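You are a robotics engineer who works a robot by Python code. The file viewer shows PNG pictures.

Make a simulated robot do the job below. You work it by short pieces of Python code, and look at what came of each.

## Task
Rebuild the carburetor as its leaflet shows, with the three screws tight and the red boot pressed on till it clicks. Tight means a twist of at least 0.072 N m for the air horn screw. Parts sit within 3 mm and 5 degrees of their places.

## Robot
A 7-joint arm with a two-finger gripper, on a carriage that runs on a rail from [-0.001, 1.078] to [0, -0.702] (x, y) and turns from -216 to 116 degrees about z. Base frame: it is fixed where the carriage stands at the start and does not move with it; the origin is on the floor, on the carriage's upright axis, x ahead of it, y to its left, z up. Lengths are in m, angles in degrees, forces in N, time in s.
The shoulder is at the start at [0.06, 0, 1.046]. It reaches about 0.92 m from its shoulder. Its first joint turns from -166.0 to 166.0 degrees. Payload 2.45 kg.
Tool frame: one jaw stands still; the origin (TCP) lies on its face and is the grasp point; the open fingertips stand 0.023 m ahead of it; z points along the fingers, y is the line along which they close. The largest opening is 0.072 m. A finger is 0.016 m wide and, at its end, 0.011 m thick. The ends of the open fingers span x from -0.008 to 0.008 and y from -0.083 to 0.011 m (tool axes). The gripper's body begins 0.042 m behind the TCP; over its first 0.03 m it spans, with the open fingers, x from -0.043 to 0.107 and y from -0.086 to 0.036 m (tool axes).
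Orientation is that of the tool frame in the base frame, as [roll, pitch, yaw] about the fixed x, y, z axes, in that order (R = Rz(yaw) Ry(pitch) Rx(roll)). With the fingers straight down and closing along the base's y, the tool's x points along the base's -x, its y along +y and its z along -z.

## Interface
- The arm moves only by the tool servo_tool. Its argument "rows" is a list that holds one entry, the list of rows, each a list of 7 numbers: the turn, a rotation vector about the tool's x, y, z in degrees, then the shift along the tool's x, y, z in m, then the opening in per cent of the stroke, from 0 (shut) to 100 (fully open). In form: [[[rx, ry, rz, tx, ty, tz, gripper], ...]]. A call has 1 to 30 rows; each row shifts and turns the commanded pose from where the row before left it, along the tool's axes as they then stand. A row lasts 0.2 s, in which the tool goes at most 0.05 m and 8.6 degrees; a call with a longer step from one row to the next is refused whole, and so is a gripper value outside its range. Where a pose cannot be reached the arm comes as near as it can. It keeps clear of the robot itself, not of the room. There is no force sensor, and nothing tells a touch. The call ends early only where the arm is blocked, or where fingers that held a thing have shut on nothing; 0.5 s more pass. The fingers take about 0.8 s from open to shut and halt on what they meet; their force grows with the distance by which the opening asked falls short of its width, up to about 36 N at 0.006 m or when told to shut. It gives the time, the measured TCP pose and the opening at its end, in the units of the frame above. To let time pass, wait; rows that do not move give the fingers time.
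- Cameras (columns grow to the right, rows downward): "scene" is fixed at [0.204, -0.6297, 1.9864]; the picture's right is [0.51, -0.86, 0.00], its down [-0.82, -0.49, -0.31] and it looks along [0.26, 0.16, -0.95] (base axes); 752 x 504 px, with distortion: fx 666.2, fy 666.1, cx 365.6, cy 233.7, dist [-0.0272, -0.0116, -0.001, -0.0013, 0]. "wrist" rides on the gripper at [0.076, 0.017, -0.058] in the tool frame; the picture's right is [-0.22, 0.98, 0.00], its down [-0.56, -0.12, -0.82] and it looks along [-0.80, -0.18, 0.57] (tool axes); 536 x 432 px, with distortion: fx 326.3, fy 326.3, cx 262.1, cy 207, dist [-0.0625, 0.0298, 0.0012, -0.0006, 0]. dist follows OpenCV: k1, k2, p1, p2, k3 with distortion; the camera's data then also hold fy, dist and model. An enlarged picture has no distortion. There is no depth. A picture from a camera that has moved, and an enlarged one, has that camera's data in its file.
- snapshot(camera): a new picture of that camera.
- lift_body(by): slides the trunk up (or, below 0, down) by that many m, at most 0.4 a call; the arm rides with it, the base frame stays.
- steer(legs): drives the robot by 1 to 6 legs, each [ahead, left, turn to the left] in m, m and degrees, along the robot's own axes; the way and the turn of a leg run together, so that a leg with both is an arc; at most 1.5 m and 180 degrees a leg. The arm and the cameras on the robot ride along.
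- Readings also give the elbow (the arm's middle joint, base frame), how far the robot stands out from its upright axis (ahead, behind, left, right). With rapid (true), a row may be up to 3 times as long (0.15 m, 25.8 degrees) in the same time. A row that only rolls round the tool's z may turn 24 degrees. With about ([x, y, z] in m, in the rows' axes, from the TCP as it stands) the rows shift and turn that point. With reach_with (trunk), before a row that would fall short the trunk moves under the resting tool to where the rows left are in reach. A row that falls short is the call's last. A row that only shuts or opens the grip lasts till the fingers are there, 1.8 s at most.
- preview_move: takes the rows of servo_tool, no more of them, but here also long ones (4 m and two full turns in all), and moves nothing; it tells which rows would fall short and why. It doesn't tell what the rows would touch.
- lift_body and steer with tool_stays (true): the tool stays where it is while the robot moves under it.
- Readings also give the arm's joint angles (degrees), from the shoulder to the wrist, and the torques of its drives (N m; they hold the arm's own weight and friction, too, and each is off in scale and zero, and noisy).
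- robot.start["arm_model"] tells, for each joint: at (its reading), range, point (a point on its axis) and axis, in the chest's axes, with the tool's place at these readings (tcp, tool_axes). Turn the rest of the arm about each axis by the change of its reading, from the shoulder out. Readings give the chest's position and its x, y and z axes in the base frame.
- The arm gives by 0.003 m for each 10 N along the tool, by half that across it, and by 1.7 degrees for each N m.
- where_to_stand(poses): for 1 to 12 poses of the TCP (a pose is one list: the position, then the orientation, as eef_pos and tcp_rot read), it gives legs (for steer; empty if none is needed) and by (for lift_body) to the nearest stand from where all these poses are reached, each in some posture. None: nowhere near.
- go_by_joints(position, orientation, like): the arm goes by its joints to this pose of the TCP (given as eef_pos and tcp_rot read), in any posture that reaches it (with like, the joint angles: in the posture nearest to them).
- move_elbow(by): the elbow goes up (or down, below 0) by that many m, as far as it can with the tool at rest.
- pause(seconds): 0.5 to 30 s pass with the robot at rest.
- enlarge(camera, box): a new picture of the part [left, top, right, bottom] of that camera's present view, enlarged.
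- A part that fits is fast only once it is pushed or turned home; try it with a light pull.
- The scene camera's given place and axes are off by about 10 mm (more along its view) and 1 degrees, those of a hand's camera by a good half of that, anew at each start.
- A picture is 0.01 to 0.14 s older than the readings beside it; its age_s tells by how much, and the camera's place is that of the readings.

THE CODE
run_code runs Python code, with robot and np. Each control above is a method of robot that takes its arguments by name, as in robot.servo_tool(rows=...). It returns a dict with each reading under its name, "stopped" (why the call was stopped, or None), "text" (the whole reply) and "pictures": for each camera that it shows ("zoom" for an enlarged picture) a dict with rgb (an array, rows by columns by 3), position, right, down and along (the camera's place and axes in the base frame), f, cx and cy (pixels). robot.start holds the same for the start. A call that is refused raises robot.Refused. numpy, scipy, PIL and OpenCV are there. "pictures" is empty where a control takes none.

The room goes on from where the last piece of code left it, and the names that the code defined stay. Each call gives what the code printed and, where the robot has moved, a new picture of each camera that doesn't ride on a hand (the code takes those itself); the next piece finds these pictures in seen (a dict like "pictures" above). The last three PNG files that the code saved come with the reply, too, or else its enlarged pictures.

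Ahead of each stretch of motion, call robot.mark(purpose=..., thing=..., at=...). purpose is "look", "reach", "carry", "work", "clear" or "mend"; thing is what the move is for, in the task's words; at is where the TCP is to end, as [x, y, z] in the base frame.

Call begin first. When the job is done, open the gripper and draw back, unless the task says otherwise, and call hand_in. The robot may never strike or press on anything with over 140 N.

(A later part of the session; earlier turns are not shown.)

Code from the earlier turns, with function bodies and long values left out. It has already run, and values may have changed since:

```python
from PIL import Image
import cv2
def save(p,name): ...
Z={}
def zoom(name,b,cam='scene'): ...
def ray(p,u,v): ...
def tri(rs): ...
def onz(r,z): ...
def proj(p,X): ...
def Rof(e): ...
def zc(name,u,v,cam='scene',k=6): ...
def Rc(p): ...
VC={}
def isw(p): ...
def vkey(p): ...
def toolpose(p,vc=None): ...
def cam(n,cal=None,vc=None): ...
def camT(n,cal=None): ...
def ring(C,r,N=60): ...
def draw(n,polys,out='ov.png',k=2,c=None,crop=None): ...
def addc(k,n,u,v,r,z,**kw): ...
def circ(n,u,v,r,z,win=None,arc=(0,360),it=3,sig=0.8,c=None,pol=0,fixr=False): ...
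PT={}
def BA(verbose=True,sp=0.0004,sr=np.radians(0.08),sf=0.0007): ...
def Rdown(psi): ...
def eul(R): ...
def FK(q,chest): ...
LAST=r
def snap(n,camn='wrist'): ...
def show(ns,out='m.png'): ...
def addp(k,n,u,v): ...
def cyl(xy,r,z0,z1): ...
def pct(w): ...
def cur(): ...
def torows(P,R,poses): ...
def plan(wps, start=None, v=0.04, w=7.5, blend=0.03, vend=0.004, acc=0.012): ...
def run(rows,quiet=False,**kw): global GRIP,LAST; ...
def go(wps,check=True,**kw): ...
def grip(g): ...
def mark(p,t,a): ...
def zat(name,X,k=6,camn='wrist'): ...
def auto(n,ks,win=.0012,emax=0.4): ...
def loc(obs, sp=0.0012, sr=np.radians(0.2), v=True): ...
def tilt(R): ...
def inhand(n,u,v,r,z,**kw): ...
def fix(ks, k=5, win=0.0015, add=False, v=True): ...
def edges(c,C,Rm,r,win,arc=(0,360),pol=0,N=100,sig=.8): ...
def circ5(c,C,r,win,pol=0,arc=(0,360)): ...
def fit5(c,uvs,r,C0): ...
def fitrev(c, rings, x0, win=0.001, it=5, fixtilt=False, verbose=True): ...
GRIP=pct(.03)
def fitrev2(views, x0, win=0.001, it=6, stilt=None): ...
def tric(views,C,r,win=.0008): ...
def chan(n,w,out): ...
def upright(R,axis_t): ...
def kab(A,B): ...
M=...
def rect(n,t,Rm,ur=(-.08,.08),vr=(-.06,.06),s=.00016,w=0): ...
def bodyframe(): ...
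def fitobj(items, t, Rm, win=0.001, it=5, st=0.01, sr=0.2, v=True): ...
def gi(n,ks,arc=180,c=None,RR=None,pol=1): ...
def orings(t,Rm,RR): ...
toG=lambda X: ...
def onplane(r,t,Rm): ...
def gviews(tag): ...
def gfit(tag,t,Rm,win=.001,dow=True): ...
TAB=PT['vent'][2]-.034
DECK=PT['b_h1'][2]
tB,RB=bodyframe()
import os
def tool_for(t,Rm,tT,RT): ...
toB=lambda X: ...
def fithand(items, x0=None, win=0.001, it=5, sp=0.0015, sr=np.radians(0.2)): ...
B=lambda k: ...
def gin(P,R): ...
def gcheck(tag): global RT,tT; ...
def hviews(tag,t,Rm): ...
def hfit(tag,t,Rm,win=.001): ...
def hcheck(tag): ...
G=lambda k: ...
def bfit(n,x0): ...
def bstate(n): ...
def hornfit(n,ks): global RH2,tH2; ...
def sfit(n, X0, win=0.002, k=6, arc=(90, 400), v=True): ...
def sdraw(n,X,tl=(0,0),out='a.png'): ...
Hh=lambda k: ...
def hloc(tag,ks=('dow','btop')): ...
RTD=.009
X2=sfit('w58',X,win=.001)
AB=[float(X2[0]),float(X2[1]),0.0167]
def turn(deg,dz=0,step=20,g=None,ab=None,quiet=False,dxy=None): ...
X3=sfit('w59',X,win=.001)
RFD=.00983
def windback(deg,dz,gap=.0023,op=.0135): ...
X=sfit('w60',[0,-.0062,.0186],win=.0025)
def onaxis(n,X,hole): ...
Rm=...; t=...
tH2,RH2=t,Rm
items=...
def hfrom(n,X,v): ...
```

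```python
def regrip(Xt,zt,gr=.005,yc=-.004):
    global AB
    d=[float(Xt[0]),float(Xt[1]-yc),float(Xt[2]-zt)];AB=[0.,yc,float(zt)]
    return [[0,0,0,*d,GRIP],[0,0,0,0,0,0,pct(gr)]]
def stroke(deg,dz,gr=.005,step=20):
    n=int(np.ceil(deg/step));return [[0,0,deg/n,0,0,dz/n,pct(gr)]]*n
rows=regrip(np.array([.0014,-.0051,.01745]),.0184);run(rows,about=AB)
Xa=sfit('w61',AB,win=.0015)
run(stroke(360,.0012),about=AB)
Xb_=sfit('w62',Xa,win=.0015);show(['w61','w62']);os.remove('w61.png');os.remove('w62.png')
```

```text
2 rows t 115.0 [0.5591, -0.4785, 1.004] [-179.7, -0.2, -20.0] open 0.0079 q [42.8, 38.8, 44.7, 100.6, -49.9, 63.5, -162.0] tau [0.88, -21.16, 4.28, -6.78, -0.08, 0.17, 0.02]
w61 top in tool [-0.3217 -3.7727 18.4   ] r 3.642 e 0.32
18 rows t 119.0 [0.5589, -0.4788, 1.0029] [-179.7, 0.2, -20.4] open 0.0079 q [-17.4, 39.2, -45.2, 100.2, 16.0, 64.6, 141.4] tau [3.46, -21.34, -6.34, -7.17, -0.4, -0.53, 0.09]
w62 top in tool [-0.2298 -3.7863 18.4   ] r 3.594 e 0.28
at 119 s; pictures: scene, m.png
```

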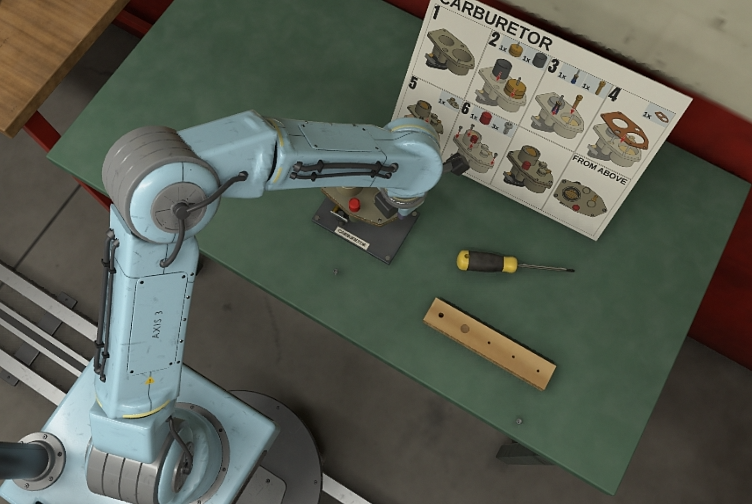

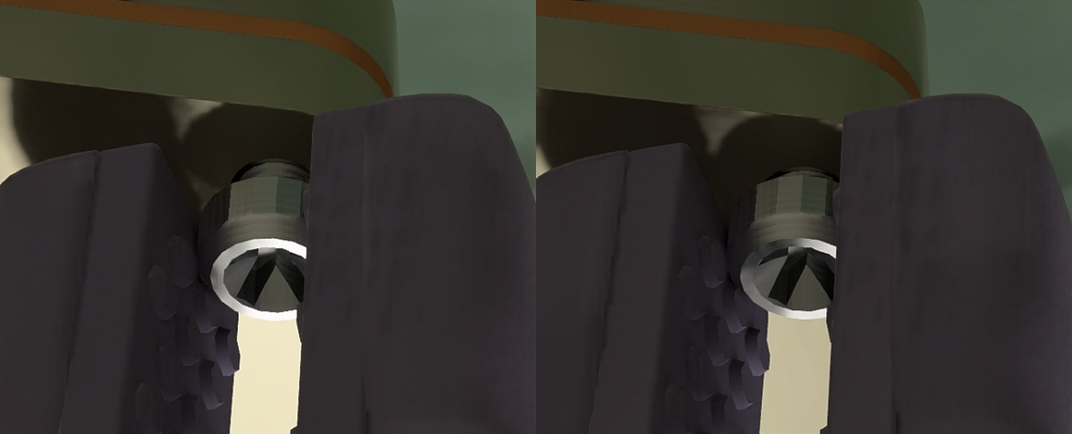

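```python
def sloc(tag,hole,und,X0,ks,arcs=None):
    # hand pose from the screw's top (known place) and the horn's features
    X=sfit('w'+tag,X0,win=.0025,v=False);S=B(hole).copy();S[2]=tH2[2]+und+.004
    obs=[('w'+tag,*proj(camT('w'+tag),X)[0],S)];loc(obs,v=False)
    for k in ks:
        n='l'+tag+k;r={'btop':.006,'htop':.01925}.get(k,.00287);zat(n,Hh(k),6 if k!='htop' else 3);os.remove(n+'.png')
        uv,rr,e,C=circ(n,*proj(cam(n),Hh(k))[0],r,Hh(k)[2],win=.0012,pol=0 if k=='btop' else 1,arc=(arcs or {}).get(k,(0,360)),fixr=True)
        if e<1.2: obs.append((n,*uv,Hh(k)))
        else: print('rej',k,e)
    P,R=loc(obs);Xt=R.T@(S-P);print('top in tool',np.round(Xt*1000,2),'tips over flange %.2f'%((P[2]-.023-tH2[2])*1000),'tilt',tilt(R));return Xt
windback(360,.0017)
Xt=sloc('63','h3',.00198,[0,-.0063,.0195],['htop'],{'htop':(-100,100)})
zat('l63b',PT['bolt2'],6);draw('l63b',[PT['bolt2'][None]],'b.png',k=1);os.remove('l63b.png')
```

```text
23 rows t 124.3 [0.558, -0.4806, 1.003] [-179.8, -0.3, -19.9] open 0.0142 q [43.4, 38.9, 45.2, 100.6, -50.3, 63.7, -162.1] tau [0.71, -20.97, 4.54, -6.62, 0.07, 0.01, 0.09]
loc [ 0.6477  0.3647 -0.746 ] [-0.0977  0.0239 -0.0997] res 0.19
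top in tool [-0.55 -6.36 19.16] tips over flange 2.13 tilt [  0.2919   0.0329 -19.889 ]
at 124 s; pictures: scene, w63.png, b.png
```

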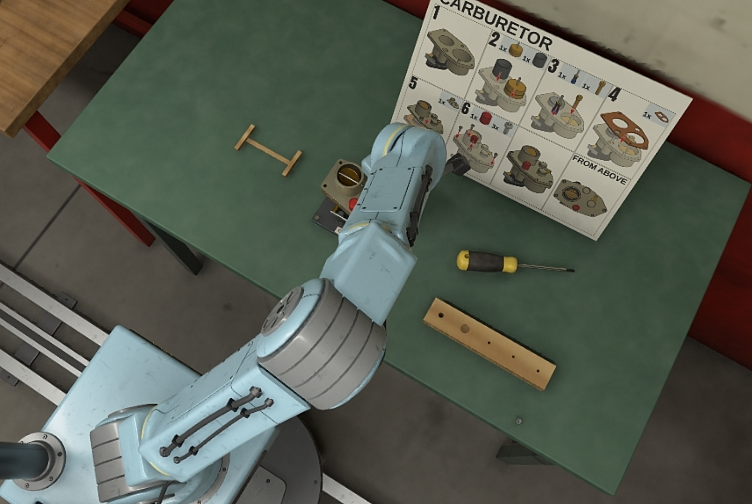

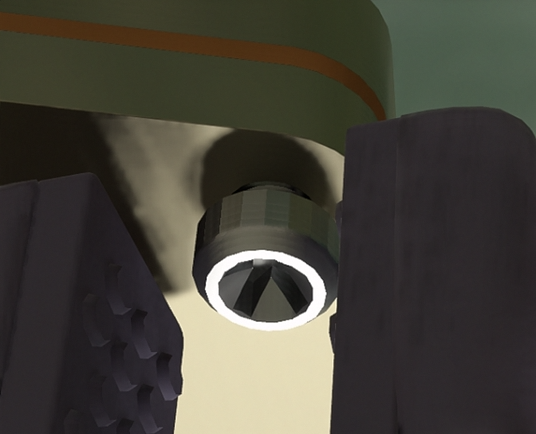

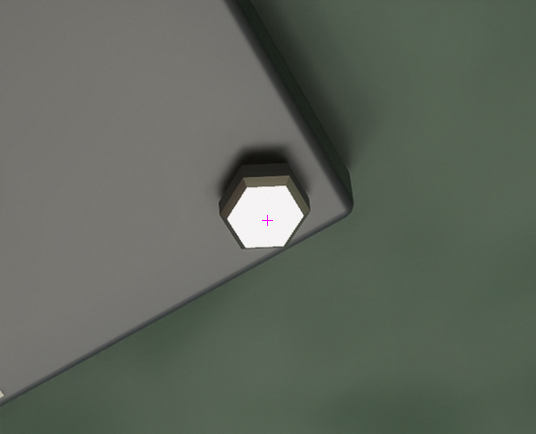

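```python
run(regrip(Xt,.0184)+stroke(360,.0008),about=[0,-.004,.0184])
Xb_=sfit('w64',AB,win=.0015);show(['w62','w64']);os.remove('w64.png')
for k,n in [('sA','S_sA'),('sC','S_sC')]:
    uv,rr,e,C=circ(n,*proj(cam(n),PT[k])[0],.00364,TAB+.015,win=.0006,pol=-1);print(k,rr,e,C,PT[k]);PT[k]=C
```

```text
20 rows t 129.2 [0.559, -0.4772, 1.0016] [-179.7, 0.0, -20.2] open 0.0081 q [-17.2, 39.0, -44.8, 100.5, 16.1, 64.0, 141.6] tau [2.07, -22.43, -6.43, -7.67, -0.36, -0.09, 0.11]
w64 top in tool [-0.2223 -3.7695 18.4   ] r 3.603 e 0.28
sA 0.0036275034575661254 0.06387641857037755 [ 0.4475 -0.4194  0.8749] [ 0.4476 -0.4197  0.8745]
sC 0.0036258845332695576 0.053640543536162634 [ 0.3864 -0.8019  0.8749] [ 0.3863 -0.8019  0.875 ]
at 129 s; pictures: scene, m.png
```

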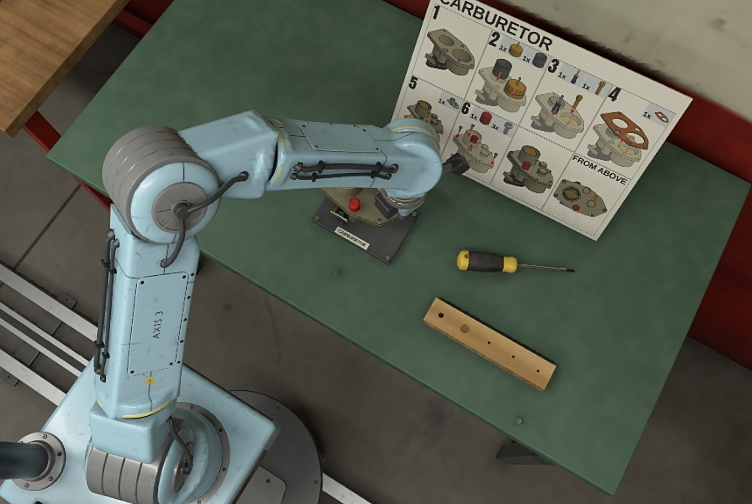

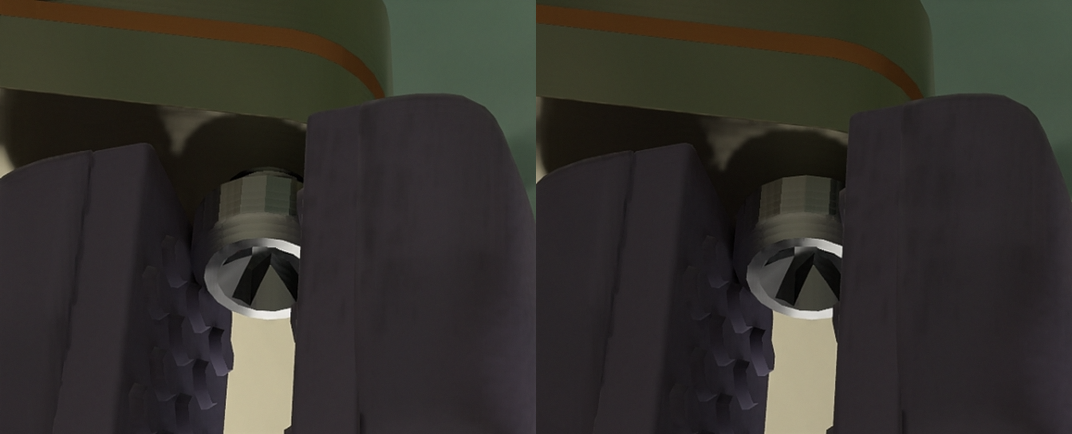

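```python
P,R=cur();mark('clear','screw',P+[0,0,.03])
grip(pct(.0135))
R174=Rdown(174);sA=PT['sA'].copy();T=sA-R174@[-.004,-.0045-.003,.023+.007];mark('reach','screw',T-[0,0,.013])
go([(P+R@[0,.002,-.003],None,None,.003),(P+R@[0,.002,-.014],Rdown(-15),None),([.53,-.485,1.035],Rdown(50),pct(.019)),([.445,-.44,1.025],Rdown(135),None),(T+[0,0,.02],R174,None),(T,R174,None)],blend=.03,w=8.4)
snap('W65');zc('s65',362,193);P,R=cur();X=sfit('w65',R.T@(sA-P),win=.003)
```

```text
1 rows t 129.8 [0.5587, -0.4804, 1.002] [-179.7, 0.0, -20.3] open 0.0142 q [-17.1, 39.0, -44.9, 100.4, 16.0, 64.1, 141.5] tau [0.78, -20.37, -4.35, -6.86, -0.06, 0.26, -0.02]
27 rows t 135.5 [0.4438, -0.4102, 0.9033] [-180.0, -0.1, 174.3] open 0.0199 q [8.6, 30.9, 2.2, 129.1, -9.2, 23.3, -3.7] tau [1.21, -18.51, -0.12, -3.89, -0.04, 0.12, 0.07]
w65 top in tool [-3.0173 -9.0386 28.6666] r 3.663 e 0.20
at 135 s; pictures: scene, W65.png, s65.png, w65.png
```

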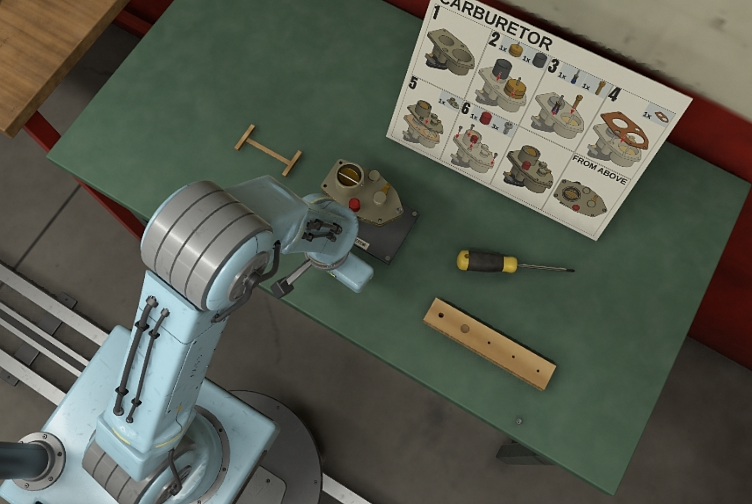

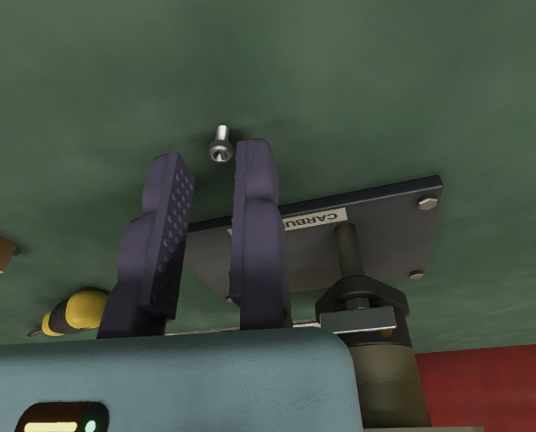

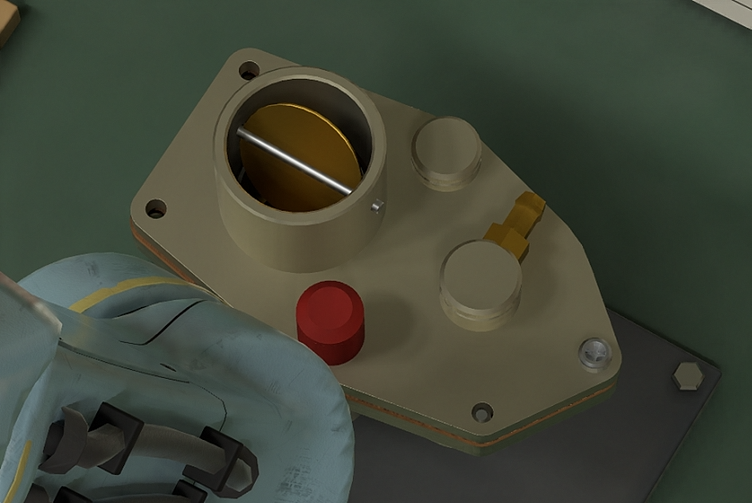

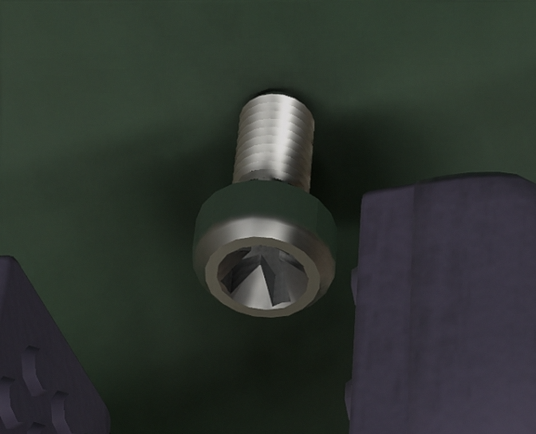

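```python
hornfit('s65',['h1','h2','htop','dow'])
uv,rr,e,C=circ('s65',*proj(cam('s65'),B('h3')+[0,0,.0128])[0],.0045,DECK+.0119,win=.0006,arc=(-60,120));o,d=ray(cam('s65'),*uv);S=o+d*((B('h3')-o)[:2]@d[:2])/(d[:2]@d[:2]);print('screw 3',rr,e,(S-B('h3'))*1000)
zc('w65b',428,205,'wrist',6)
draw('w65b',[PT['bolt1'][None]],'b.png',k=1);os.remove('w65b.png')
```

```text
obj [ 0.5622 -0.4094  0.9774] d [0.0364 0.1359 0.    ] [0.    0.    0.068] [(-0.01, 0.04), (-0.02, 0.04), (-0.0, 0.06), (0.02, 0.02)]
H1 off mm [ 1.0424 -0.0195  7.6001]
H2 off mm [ 1.0424 -0.2273  7.6001]
H3 off mm [ 0.5057 -0.1235  7.6   ]
screw 3 0.004463441922472408 0.12211717972571734 [ 0.0148 -0.0329 12.4544]
at 135 s; pictures: b.png
```

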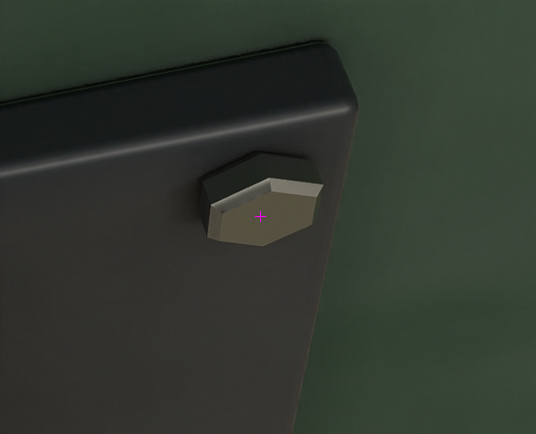

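```python
P,R=loc([('w65b',266.8,218.7,PT['bolt1']),('w65',*proj(camT('w65'),X)[0],sA)]);print(R.T@(sA-P))
T=sA-R174@[-.003,-.0045-.0009,.0168];mark('reach','screw',T)
go([(T+R174@[0,.0008,-.006],R174,None,.006),(T,R174,pct(.015),.004)],vend=.002)
X=sfit('w66',[-.003,-.0054,.0168])
gap=-X[1]-.0045;assert -.0003<gap<.0022 and -.0045<X[0]<-.001
run([[0,0,0,0,-float(gap)+.0001,0,GRIP],[0,0,0,0,0,0,pct(.012)],[0,0,0,0,0,0,pct(.0055)]])
X=sfit('w67',[X[0],-.0042,.0168]);sdraw('w67',X)
```

```text
loc [ 0.5498 -0.1118 -0.8815] [ 0.013  -0.0201 -0.0988] res 0.11
[-0.0022 -0.0087  0.0278]
3 rows t 136.5 [0.4443, -0.4147, 0.8932] [180.0, -0.1, 173.8] open 0.0147 q [8.9, 32.4, 2.0, 129.5, -8.7, 21.2, -3.2] tau [0.45, -18.94, -0.19, -4.1, -0.15, 0.22, 0.08]
w66 top in tool [-3.29   -4.8804 16.8   ] r 3.626 e 0.30
3 rows t 137.2 [0.4444, -0.4147, 0.8934] [180.0, -0.1, 173.8] open 0.0085 q [8.9, 32.3, 2.0, 129.5, -8.7, 21.2, -3.2] tau [0.98, -18.12, -0.06, -4.03, -0.12, 0.1, 0.07]
w67 top in tool [-3.0893 -3.9812 16.8   ] r 3.591 e 0.37
at 137 s; pictures: scene, w66.png, w67.png, a.png
```

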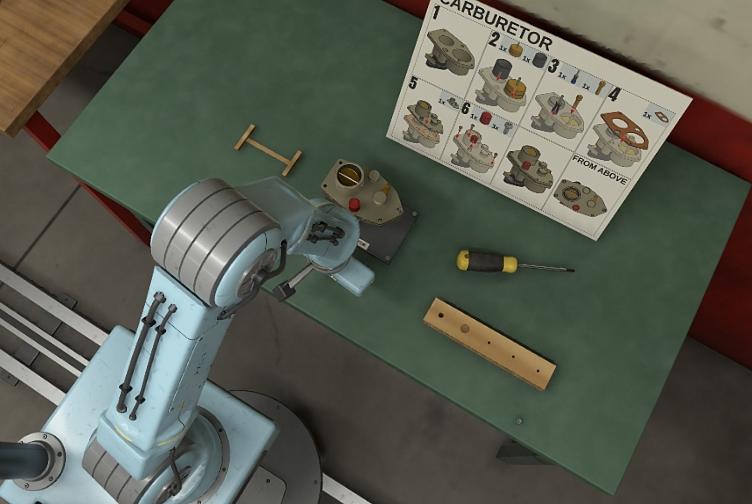

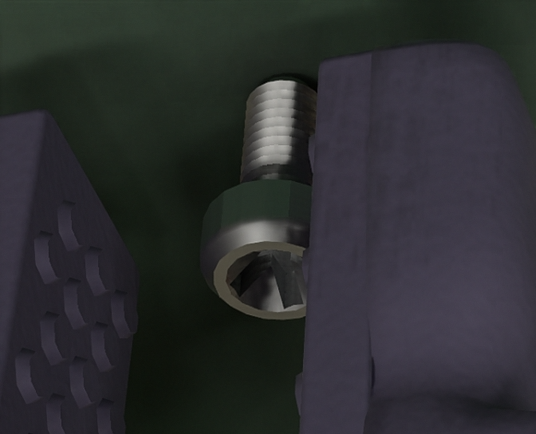

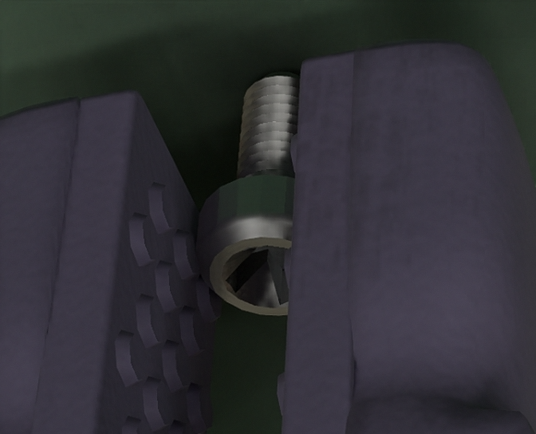

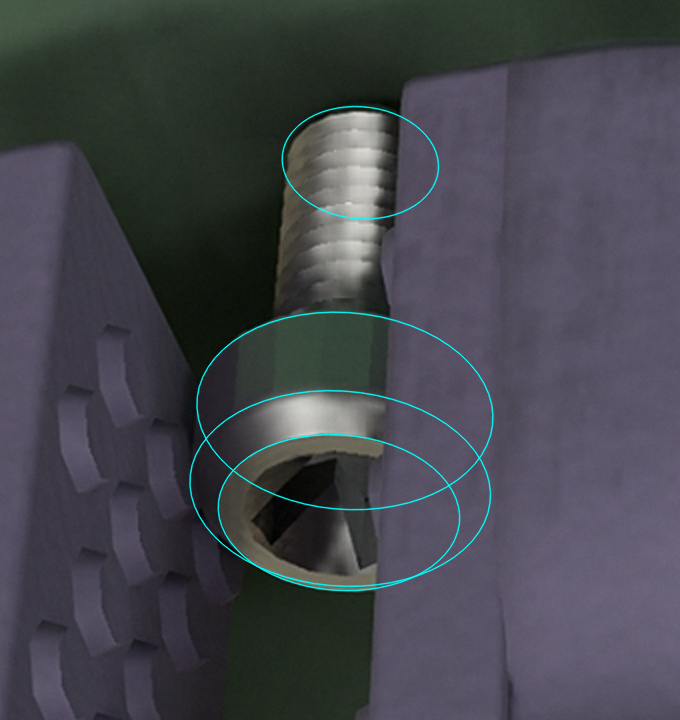

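```python
P,R=cur();R165=Rdown(165);T=PT['H1']+[0,0,.004+.015]-R165@X;mark('carry','screw',T-[0,0,.0116])
go([(P+[0,0,.006],None,None,.003)])
X2=sfit('w68',X,win=.001,arc=(160,380));assert np.linalg.norm(X2-X)<.0006
go([([P[0]+.012,P[1]+.02,T[2]-.01],R165,None),(T+[-.028,.004,.014],R165,None),(T+[-.003,.003,.007],R165,None),(T,R165,None)],blend=.04,v=.028,acc=.007)
X=sfit('w69',X2,win=.001,arc=(160,380));snap('W69');zc('s69',340,193);
```

```text
2 rows t 137.9 [0.4435, -0.4147, 0.8989] [180.0, -0.1, 173.8] open 0.0082 q [9.0, 31.5, 2.0, 129.4, -8.9, 22.3, -3.5] tau [1.12, -18.02, 0.08, -4.17, -0.16, 0.19, 0.02]
w68 top in tool [-3.0876 -3.7419 16.8   ] r 3.601 e 0.29
11 rows t 140.6 [0.536, -0.3462, 1.0115] [-179.9, 0.1, 164.7] open 0.0082 q [-0.5, 26.8, 2.4, 107.5, -15.7, 53.2, 5.1] tau [1.42, -19.72, 0.0, -6.99, -0.09, 0.08, 0.09]
w69 top in tool [-3.1029 -3.751  16.8   ] r 3.597 e 0.28
at 141 s; pictures: scene, w69.png, W69.png, s69.png
```

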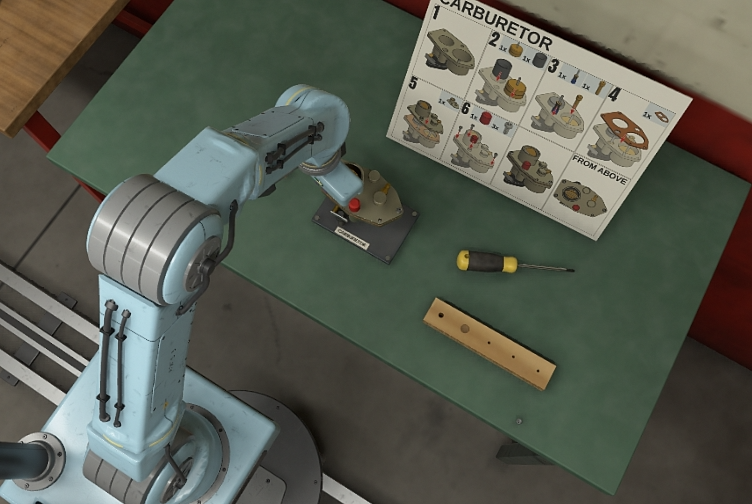

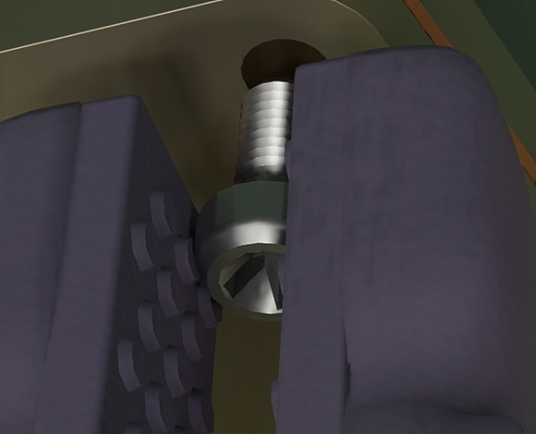

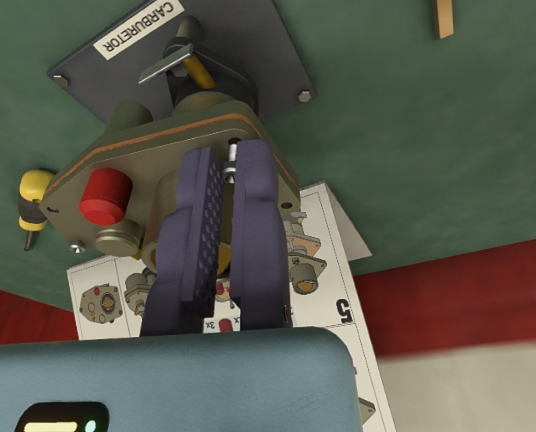

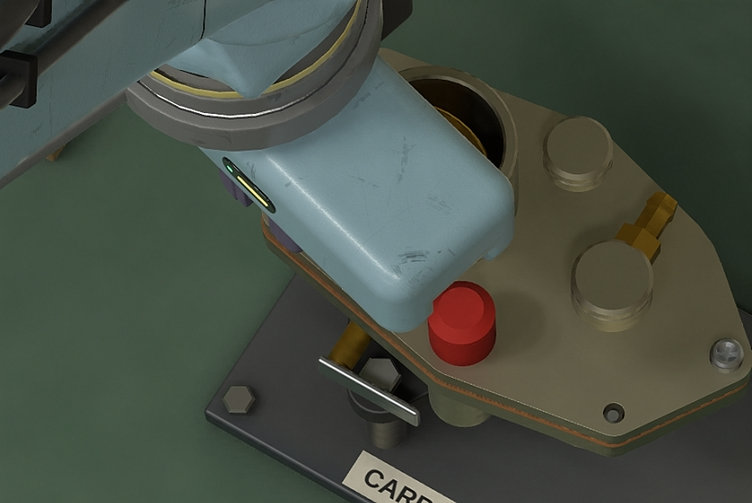

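```python
def along(n,X,z): o=camT(n)['position'];return o+(X-o)*(z-o[2])/(X[2]-o[2])
X=along('w69',X,.0176);print(X)
P,R=hloc('69',('h2','btop'))
items=[('w69',PT['H1'],RB,.00287,(130,300),1),('l69h2',Hh('h2'),RB,.00287,(0,360),1),('l69btop',Hh('btop'),RB,.006,(0,360),0)]
P,R=fithand(items,VC[vkey(Z['w69'])],win=.0004);print(P,tilt(R))
c=camT('w69');uv,rr,e,Ct=circ('w69',*proj(c,X+[0,0,.0147])[0],.0025,X[2]+.0147,win=.0004,c=c,arc=(-80,20),fixr=True,pol=-1);print('tip in tool',Ct*1000,e)
tip=P+R@(Ct+[0,0,.0003]);print('tip-H1',(tip-PT['H1'])*1000,'tip-body hole',(tip-B('h1'))*1000)
draw('w69',[ring(P+R@X,.0036),ring(P+R@Ct,.0025),ring(PT['H1'],.00287)],'a.png',crop=(150,20,400,340))
```

```text
[-0.004  -0.0041  0.0176]
hand [ 0.0766  1.1931 -0.7886] [ 0.0052 -0.0407 -0.0089] [(-0.01, 0.01), (-0.01, 0.02)]
hand [ 0.0269  1.0884 -0.8082] [ 0.0441 -0.08    0.0835] [(0.0, 0.02), (-0.02, 0.02), (-0.01, 0.02)]
[ 0.5369 -0.3459  1.0109] [  0.2497  -0.066  164.8715]
tip in tool [-4.0876 -3.9233 32.3   ] 0.23049437755905336
tip-H1 [ 1.6376 -1.3841  0.9274] tip-body hole [ 2.68   -1.4036  8.5275]
at 141 s; pictures: a.png
```

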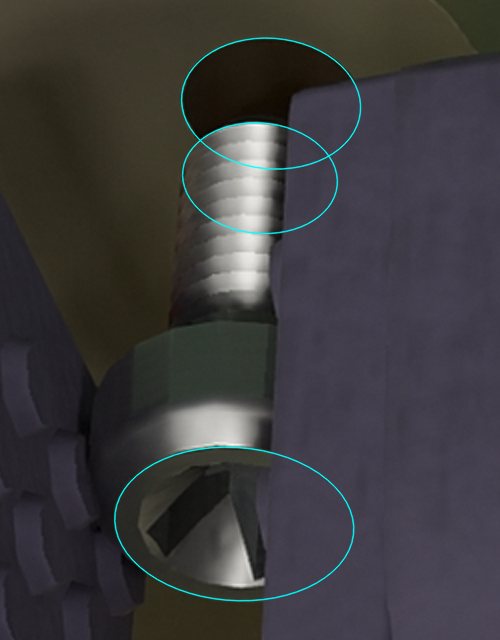

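```python
d1=np.r_[(PT['H1']-tip)[:2],0]+[-.0002,0,0];d2=np.r_[(B('h1')-tip)[:2],0];T=P+d2+[0,0,-.0073];mark('carry','screw',T-[0,0,.0017])
go([(P+d1+[0,0,.0002],None,None,.0012),(P+d1+[0,0,-.0035],None,None,.002),(T,None,None,.002)],vend=.001,blend=.0003)
X2=sfit('w70',X,win=.001,arc=(160,380));zc('s70',362,193)
def hornfit2(n,ks):
    global tH2,RH2
    rr={'tip':(.00285,1),'h1':(.00285,1),'h2':(.00285,1),'htop':(.01925,1),'dow':(.00285,1),'btop':(.006,0),'fdome':(RFD,-1),'tdome':(RTD,-1)}
    tH2,RH2=fitobj([(cam(n),np.array(M[k],float),rr[k][0],180,rr[k][1]) for k in ks],tH2,RH2,win=.001,st=np.array([.002,.002,1e-6]),sr=np.array([1e-5,1e-5,.05]))
    for k,m in [('H1','h1'),('H2','h2'),('H3','tip')]: PT[k]=tH2+RH2@M[m];print(k,'off mm',(PT[k]-B(m))[:2]*1000)
uv,RFD,e,C=circ('s65',*proj(cam('s65'),Hh('fdome'))[0],RFD,Hh('fdome')[2],win=.0004,pol=-1);M['fdome']=RH2.T@(C-tH2);print(M['fdome'],RFD,e)
hornfit2('s70',['dow','btop','fdome'])
P,R=hloc('70',('h2','btop'));print('top-body hole',(P+R@X2-B('h1'))*1000,tilt(R))
```

```text
6 rows t 142.0 [0.5315, -0.3454, 1.0044] [-179.9, 0.2, 164.7] open 0.0082 q [-0.7, 27.0, 2.4, 108.8, -15.3, 51.3, 5.9] tau [0.29, -19.14, 0.07, -6.42, -0.04, 0.3, 0.09]
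w70 top in tool [-3.9996 -4.0699 17.6   ] r 3.635 e 0.30
[ 0.0281 -0.0002  0.0127] 0.010092279386003086 0.5376497266833249
obj [ 0.5611 -0.409   0.9774] d [-1.0413  0.4531 -0.    ] [ 0.     -0.      0.8798] [(0.01, 0.03), (-0.01, 0.05), (0.15, 0.36)]
H1 off mm [-0.9181  0.0597]
H2 off mm [-0.9223  0.589 ]
H3 off mm [0.4471 0.3352]
hand [-0.1682 -0.0707 -1.0462] [ 0.0416 -0.1665 -0.1194] [(-0.02, 0.03), (-0.02, 0.03)]
top-body hole [-1.1559 -0.1439 16.1138] [  0.3394  -0.0914 164.7164]
at 142 s; pictures: scene, w70.png, s70.png
```

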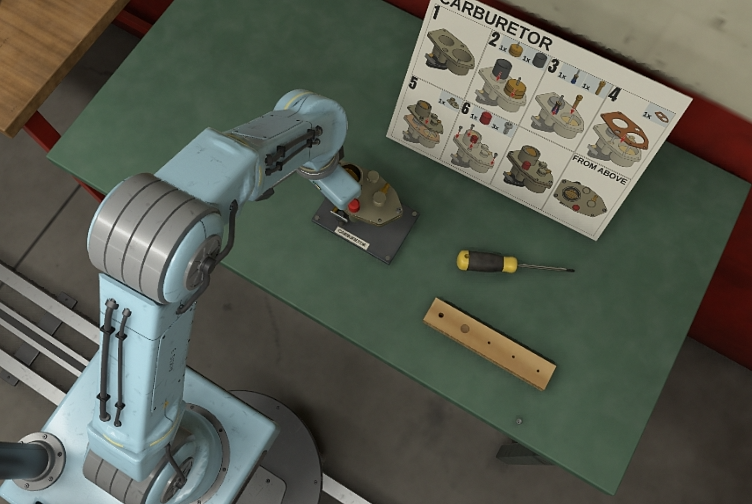

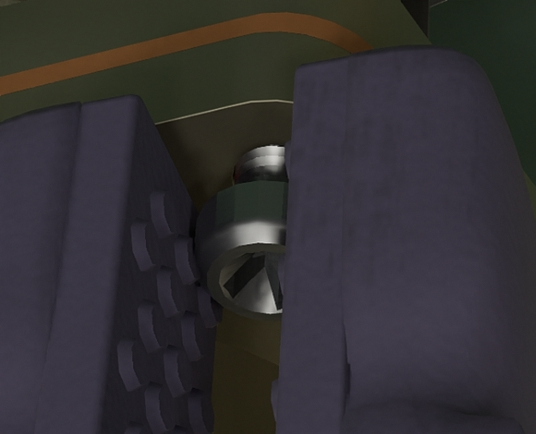

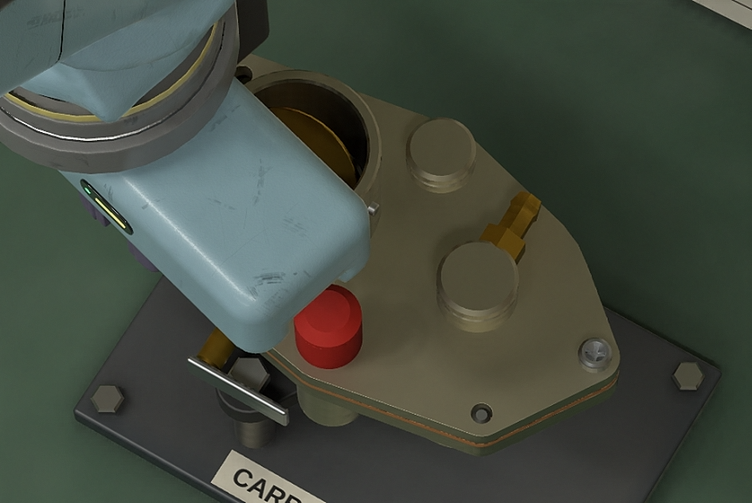

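```python
RFD=.00983
e=P+R@X2-B('h1');T=P+[-e[0],-e[1],-(e[2]-.0146)];mark('carry','screw',T)
go([(T+[0,0,.0012],None,None,.001),(T,None,None,.001)],vend=.001,blend=.0002)
X2=sfit('w71',X,win=.001,arc=(160,380));zc('s71',362,193)
hornfit2('s71',['dow','btop']);P,R=hloc('71',('h2','btop'));print('top-body hole',(P+R@X2-B('h1'))*1000,tilt(R))
```

```text
3 rows t 143.0 [0.5328, -0.3442, 1.0037] [-179.8, 0.3, 164.7] open 0.0082 q [-0.8, 27.2, 2.3, 108.6, -15.4, 51.2, 6.1] tau [0.69, -19.81, 0.65, -6.63, 0.09, 0.38, -0.03]
w71 top in tool [-4.8235 -4.1769 17.6   ] r 3.559 e 0.24
obj [ 0.5612 -0.4089  0.9774] d [ 0.0921  0.0636 -0.    ] [ 0.     0.    -0.082] [(0.01, 0.02), (-0.01, 0.04)]
H1 off mm [-0.7406  0.1587]
H2 off mm [-0.7439  0.6193]
H3 off mm [0.4476 0.3976]
hand [ 0.7551  0.4142 -1.3723] [ 0.0209 -0.1704 -0.1026] [(-0.01, 0.03), (-0.02, 0.02)]
top-body hole [ 0.9018 -0.1969 15.0647] [  0.357   -0.1835 164.7982]
at 143 s; pictures: scene, w71.png, s71.png
```

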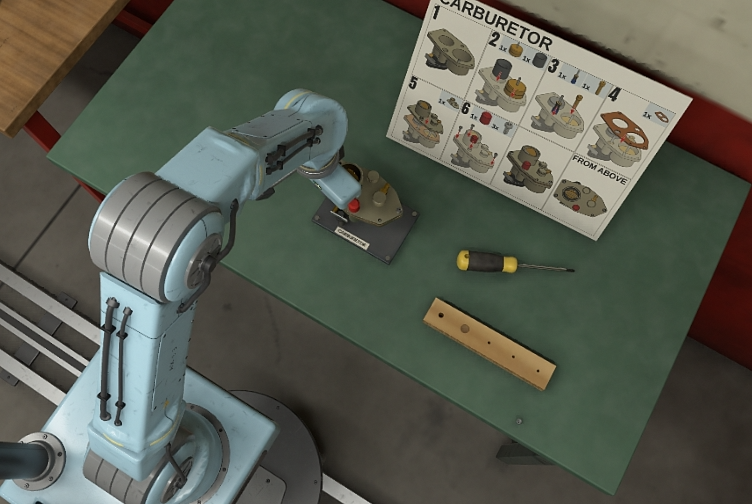

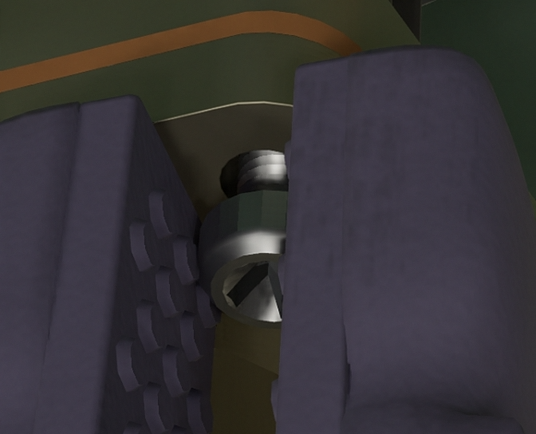

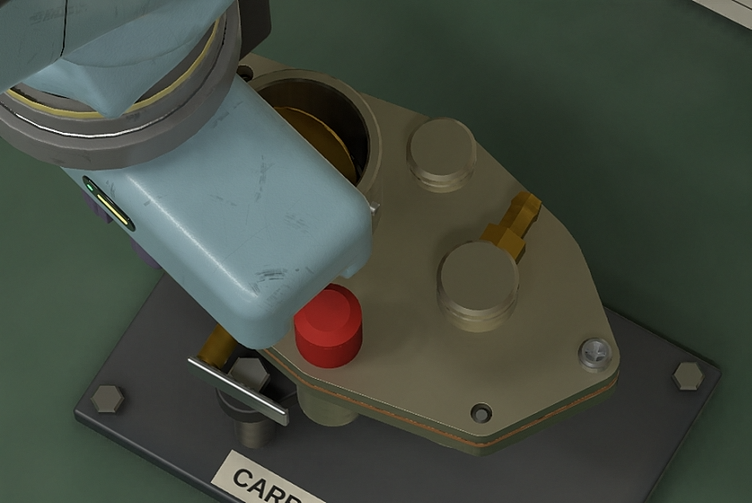

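```python
zat('w71b',B('h1')+[0,0,.002],6);zat('w71c',PT['bolt2'],6);zat('w71d',B('h2')+[0,.003,.003],6)
def br(n,g=1.8): Z['tmp']=dict(Z[n]);Z['tmp']['rgb']=np.clip(Z[n]['rgb']*g,0,255).astype(np.uint8);return 'tmp'
def arcp(C,r,a0,a1): a=np.radians(np.linspace(a0,a1,30));return C+r*np.c_[np.cos(a),np.sin(a),0*a]
def corner(t,Rm): return np.vstack([[[-.001,-.0429,0]],arcp(np.array(M['h1']),.007,259,180),arcp(np.array(M['h2']),.007,180,100)])@Rm.T+t
pl=[corner(tB,RB),corner(tH2,RH2),corner(tB-[0,0,.008],RB),ring(PT['H1'],.00287),ring(B('h1')+[0,0,.015],.0036)]
draw(br('w71b'),pl,'a.png');draw(br('w71d'),pl+[ring(PT['H2'],.00287)],'b.png',k=1)
draw('s71',orings(tH2,RH2,{'h2':.00287,'htop':.01925,'dow':.00287,'btop':.006}),'c.png',k=2,crop=(200,40,640,460))
for f in 'bcd': os.remove('w71%s.png'%f)
```

```text
at 143 s; pictures: a.png, b.png, c.png
```

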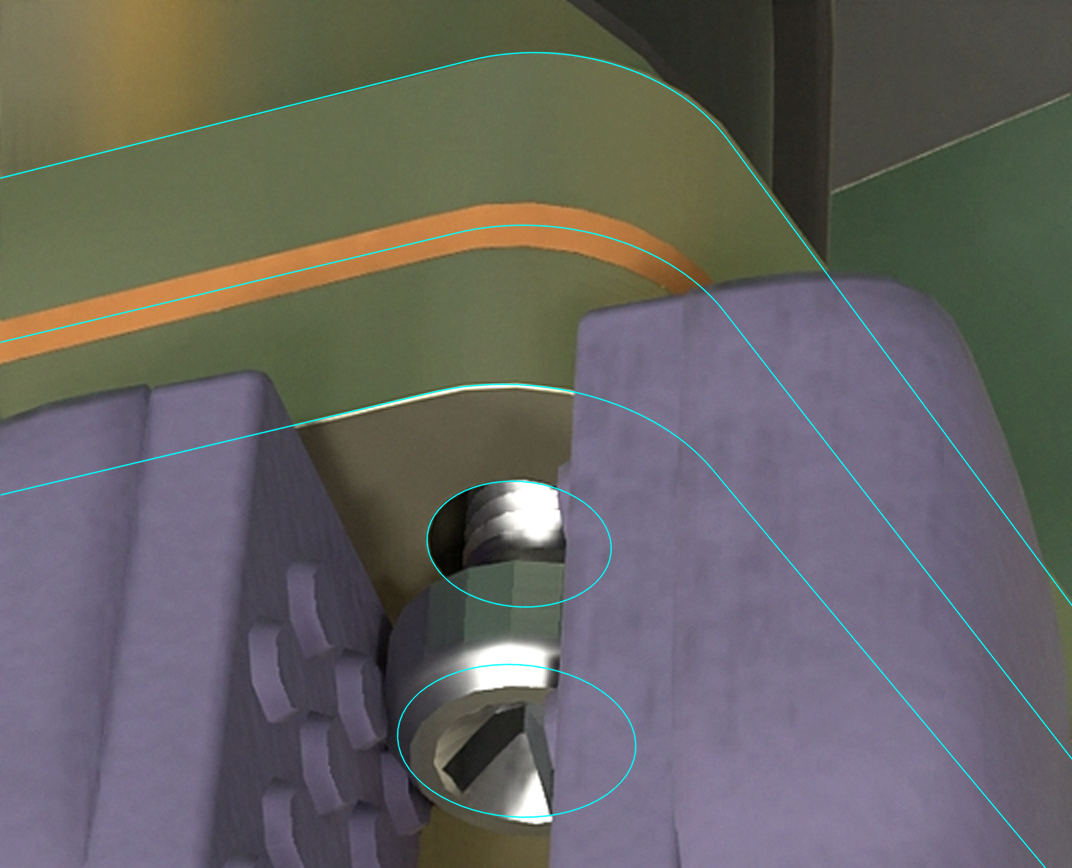

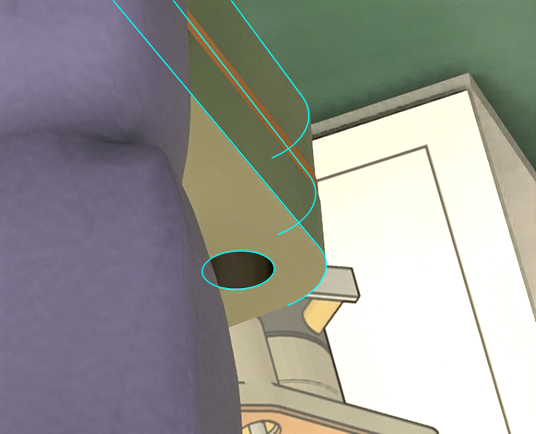

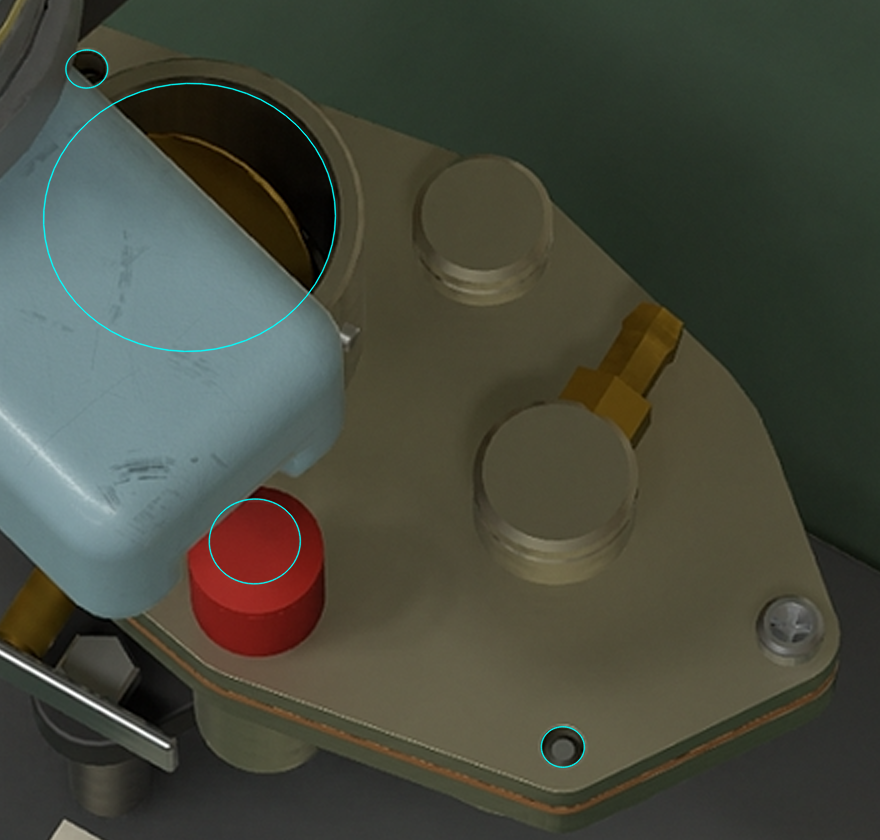

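```python
P,R=cur();e=P+R@X2-B('h1');d=R.T@np.array([-e[0],-e[1],-.0003]);AB=[float(x) for x in X2]
mark('work','screw',B('h1')+[0,0,.0146]-Rdown(80)@AB)
run([[0,0,0,*map(float,d),GRIP]]+stroke(84,.0002,gr=.0055,step=17),about=AB)
X3=sfit('w72',X2,win=.0015,arc=(160,380));zc('s72',362,193);snap('W72')
hornfit2('s72',['dow','btop'])
```

```text
6 rows t 144.6 [0.5408, -0.3464, 1.0039] [179.9, 0.4, 80.4] open 0.0074 q [-17.5, 29.4, -20.3, 107.0, -1.1, 53.5, 76.0] tau [-0.81, -19.5, -0.03, -7.27, 0.57, 0.46, 0.09]
w72 top in tool [-4.792  -4.1085 17.6   ] r 3.568 e 0.24
obj [ 0.5614 -0.4089  0.9774] d [ 0.1377 -0.0341 -0.    ] [ 0.    -0.    -0.144] [(0.01, 0.02), (-0.01, 0.02)]
H1 off mm [-0.4527  0.1866]
H2 off mm [-0.4548  0.5265]
H3 off mm [0.4244 0.3618]
at 145 s; pictures: scene, w72.png, s72.png, W72.png
```

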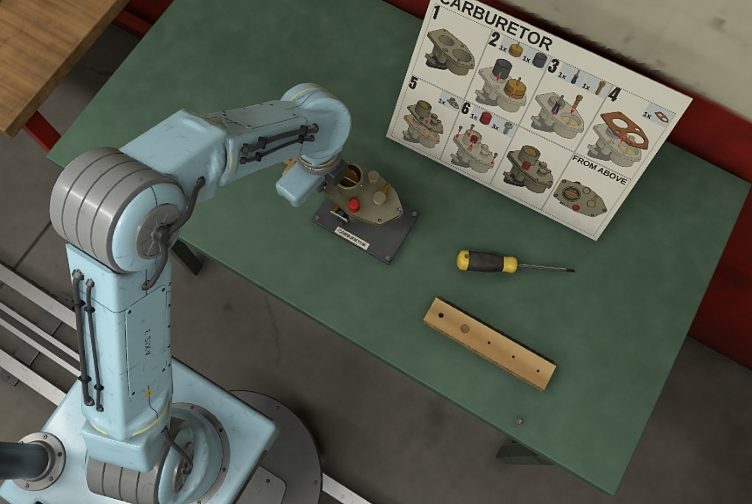

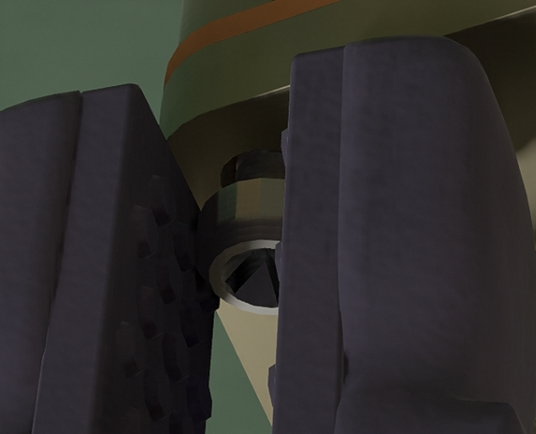

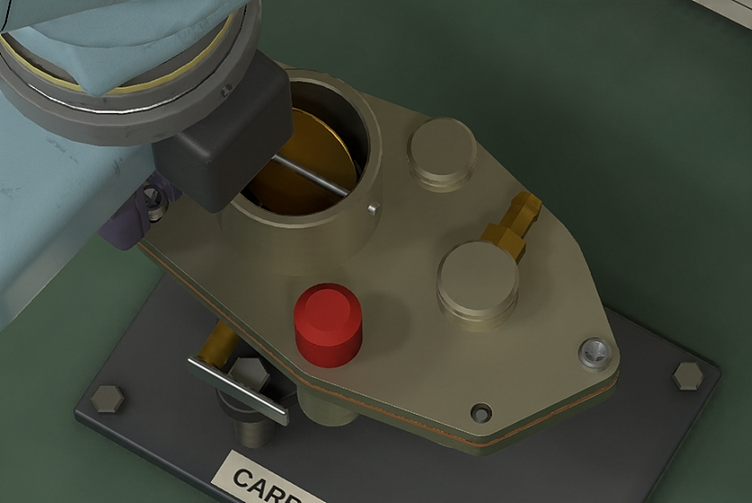

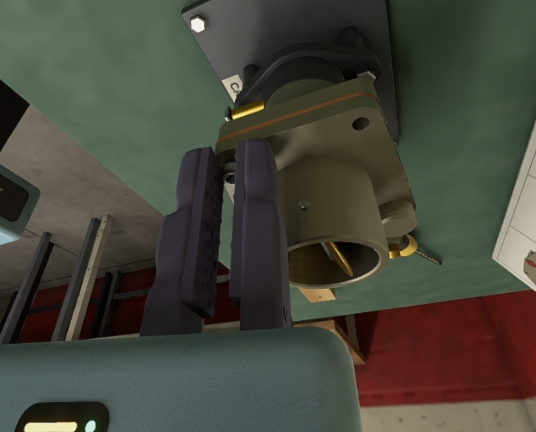

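```python
P,R=hloc('72',('h2',));zat('l72htop',Hh('htop'),3);zat('l72b',PT['bolt1'],6)
P,R=fithand([('l72h2',Hh('h2'),RB,.00287,(0,360),1),('l72htop',Hh('htop'),RB,.01925,(-80,110),1)],VC[vkey(Z['w72'])],win=.0008)
uvw=proj(camT('w72'),X3)[0]
uv,rr,e,C=circ('s72',153,196,.00287,DECK+.015,win=.0005,pol=1,fixr=True);print(uv,e)
S,e=tri([ray(cam('w72'),*uvw),ray(cam('s72'),*uv)]);print((S-B('h1'))*1000,e,R.T@(S-P))
Xt=onaxis('w72',X3,'h1')
draw(br('s72',1.5),[ring(S,.00364),ring(PT['H1'],.00287)],'a.png',k=10,crop=(125,170,185,230));draw('l72b',[PT['bolt1'][None]],'b.png',k=1);os.remove('l72b.png');os.remove('l72htop.png')
```

```text
hand [ 0.2603  0.4399 -0.7831] [0.0065 0.0077 0.0061] [(0.0, 0.01)]
hand [ 0.2536  0.3334 -0.9814] [ 0.0418 -0.0202 -0.0981] [(-0.0, 0.01), (-0.0, 0.02)]
[151.4888 193.5738] 0.4748864069813105
[ 0.8616  0.8801 16.79  ] [np.float64(0.00036065272618529456), np.float64(0.00036065272618544656)] [-0.0036 -0.0033  0.0164]
underside over flange 4.15 mm miss [-0.02  0.01] top in tool [-4.58 -4.04 17.41] tips over flange 2.54
at 145 s; pictures: a.png, b.png
```

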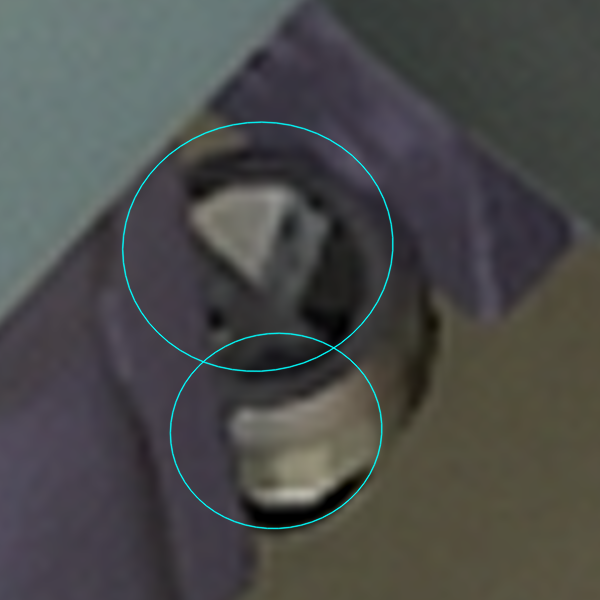

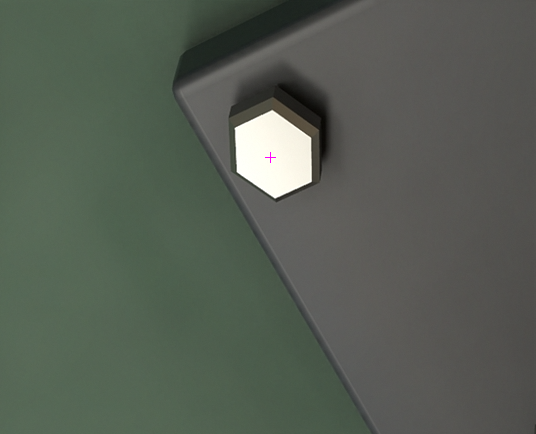

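```python
OP=.0128
def back(deg,dz=0,gap=.0022):
    n=int(np.ceil(deg/14));ab=[AB[0],AB[1]-gap,AB[2]]
    return run([[0,0,0,0,0,0,pct(OP)],[0,0,0,0,gap,-dz,pct(OP)]]+[[0,0,-deg/n,0,0,0,pct(OP)]]*n,about=ab,quiet=True)
def slook(tag,hole,X0,ks):
    P,R=hloc(tag,ks);X=sfit('w'+tag,X0,win=.002,arc=(160,380));return onaxis('w'+tag,X,hole)
AB=[-.0046,-.004,.0175]
mark('work','screw',B('h1')+[0,0,.016]-Rdown(174)@[-.0046,-.0062,.0175])
back(93.6,0);print(LAST['tcp_rot'],LAST['joint torques'])
zc('s73',362,193);hornfit2('s73',['dow','btop'])
Xt=slook('73','h1',[-.0046,-.0062,.017],('h2','btop'))
```

```text
[-179.8, 0.2, 174.4] [1.1, -19.16, 0.21, -7.13, -0.19, 0.25, 0.08]
obj [ 0.5614 -0.4089  0.9774] d [-0.0042  0.0162 -0.    ] [ 0.     -0.      0.0101] [(0.02, 0.02), (0.0, 0.04)]
H1 off mm [-0.4674  0.1984]
H2 off mm [-0.4695  0.5468]
H3 off mm [0.4315 0.3781]
hand [ 1.6591 -3.3413 -2.6896] [-0.2499  0.1139 -0.033 ] [(0.08, 0.11), (-0.1, 0.14)]
w73 top in tool [-3.876  -5.4308 17.    ] r 3.555 e 0.31
underside over flange 3.63 mm miss [-0.64 -1.32] top in tool [-1.99 -4.74 15.33] tips over flange -0.08
at 147 s; pictures: scene, s73.png, w73.png
```

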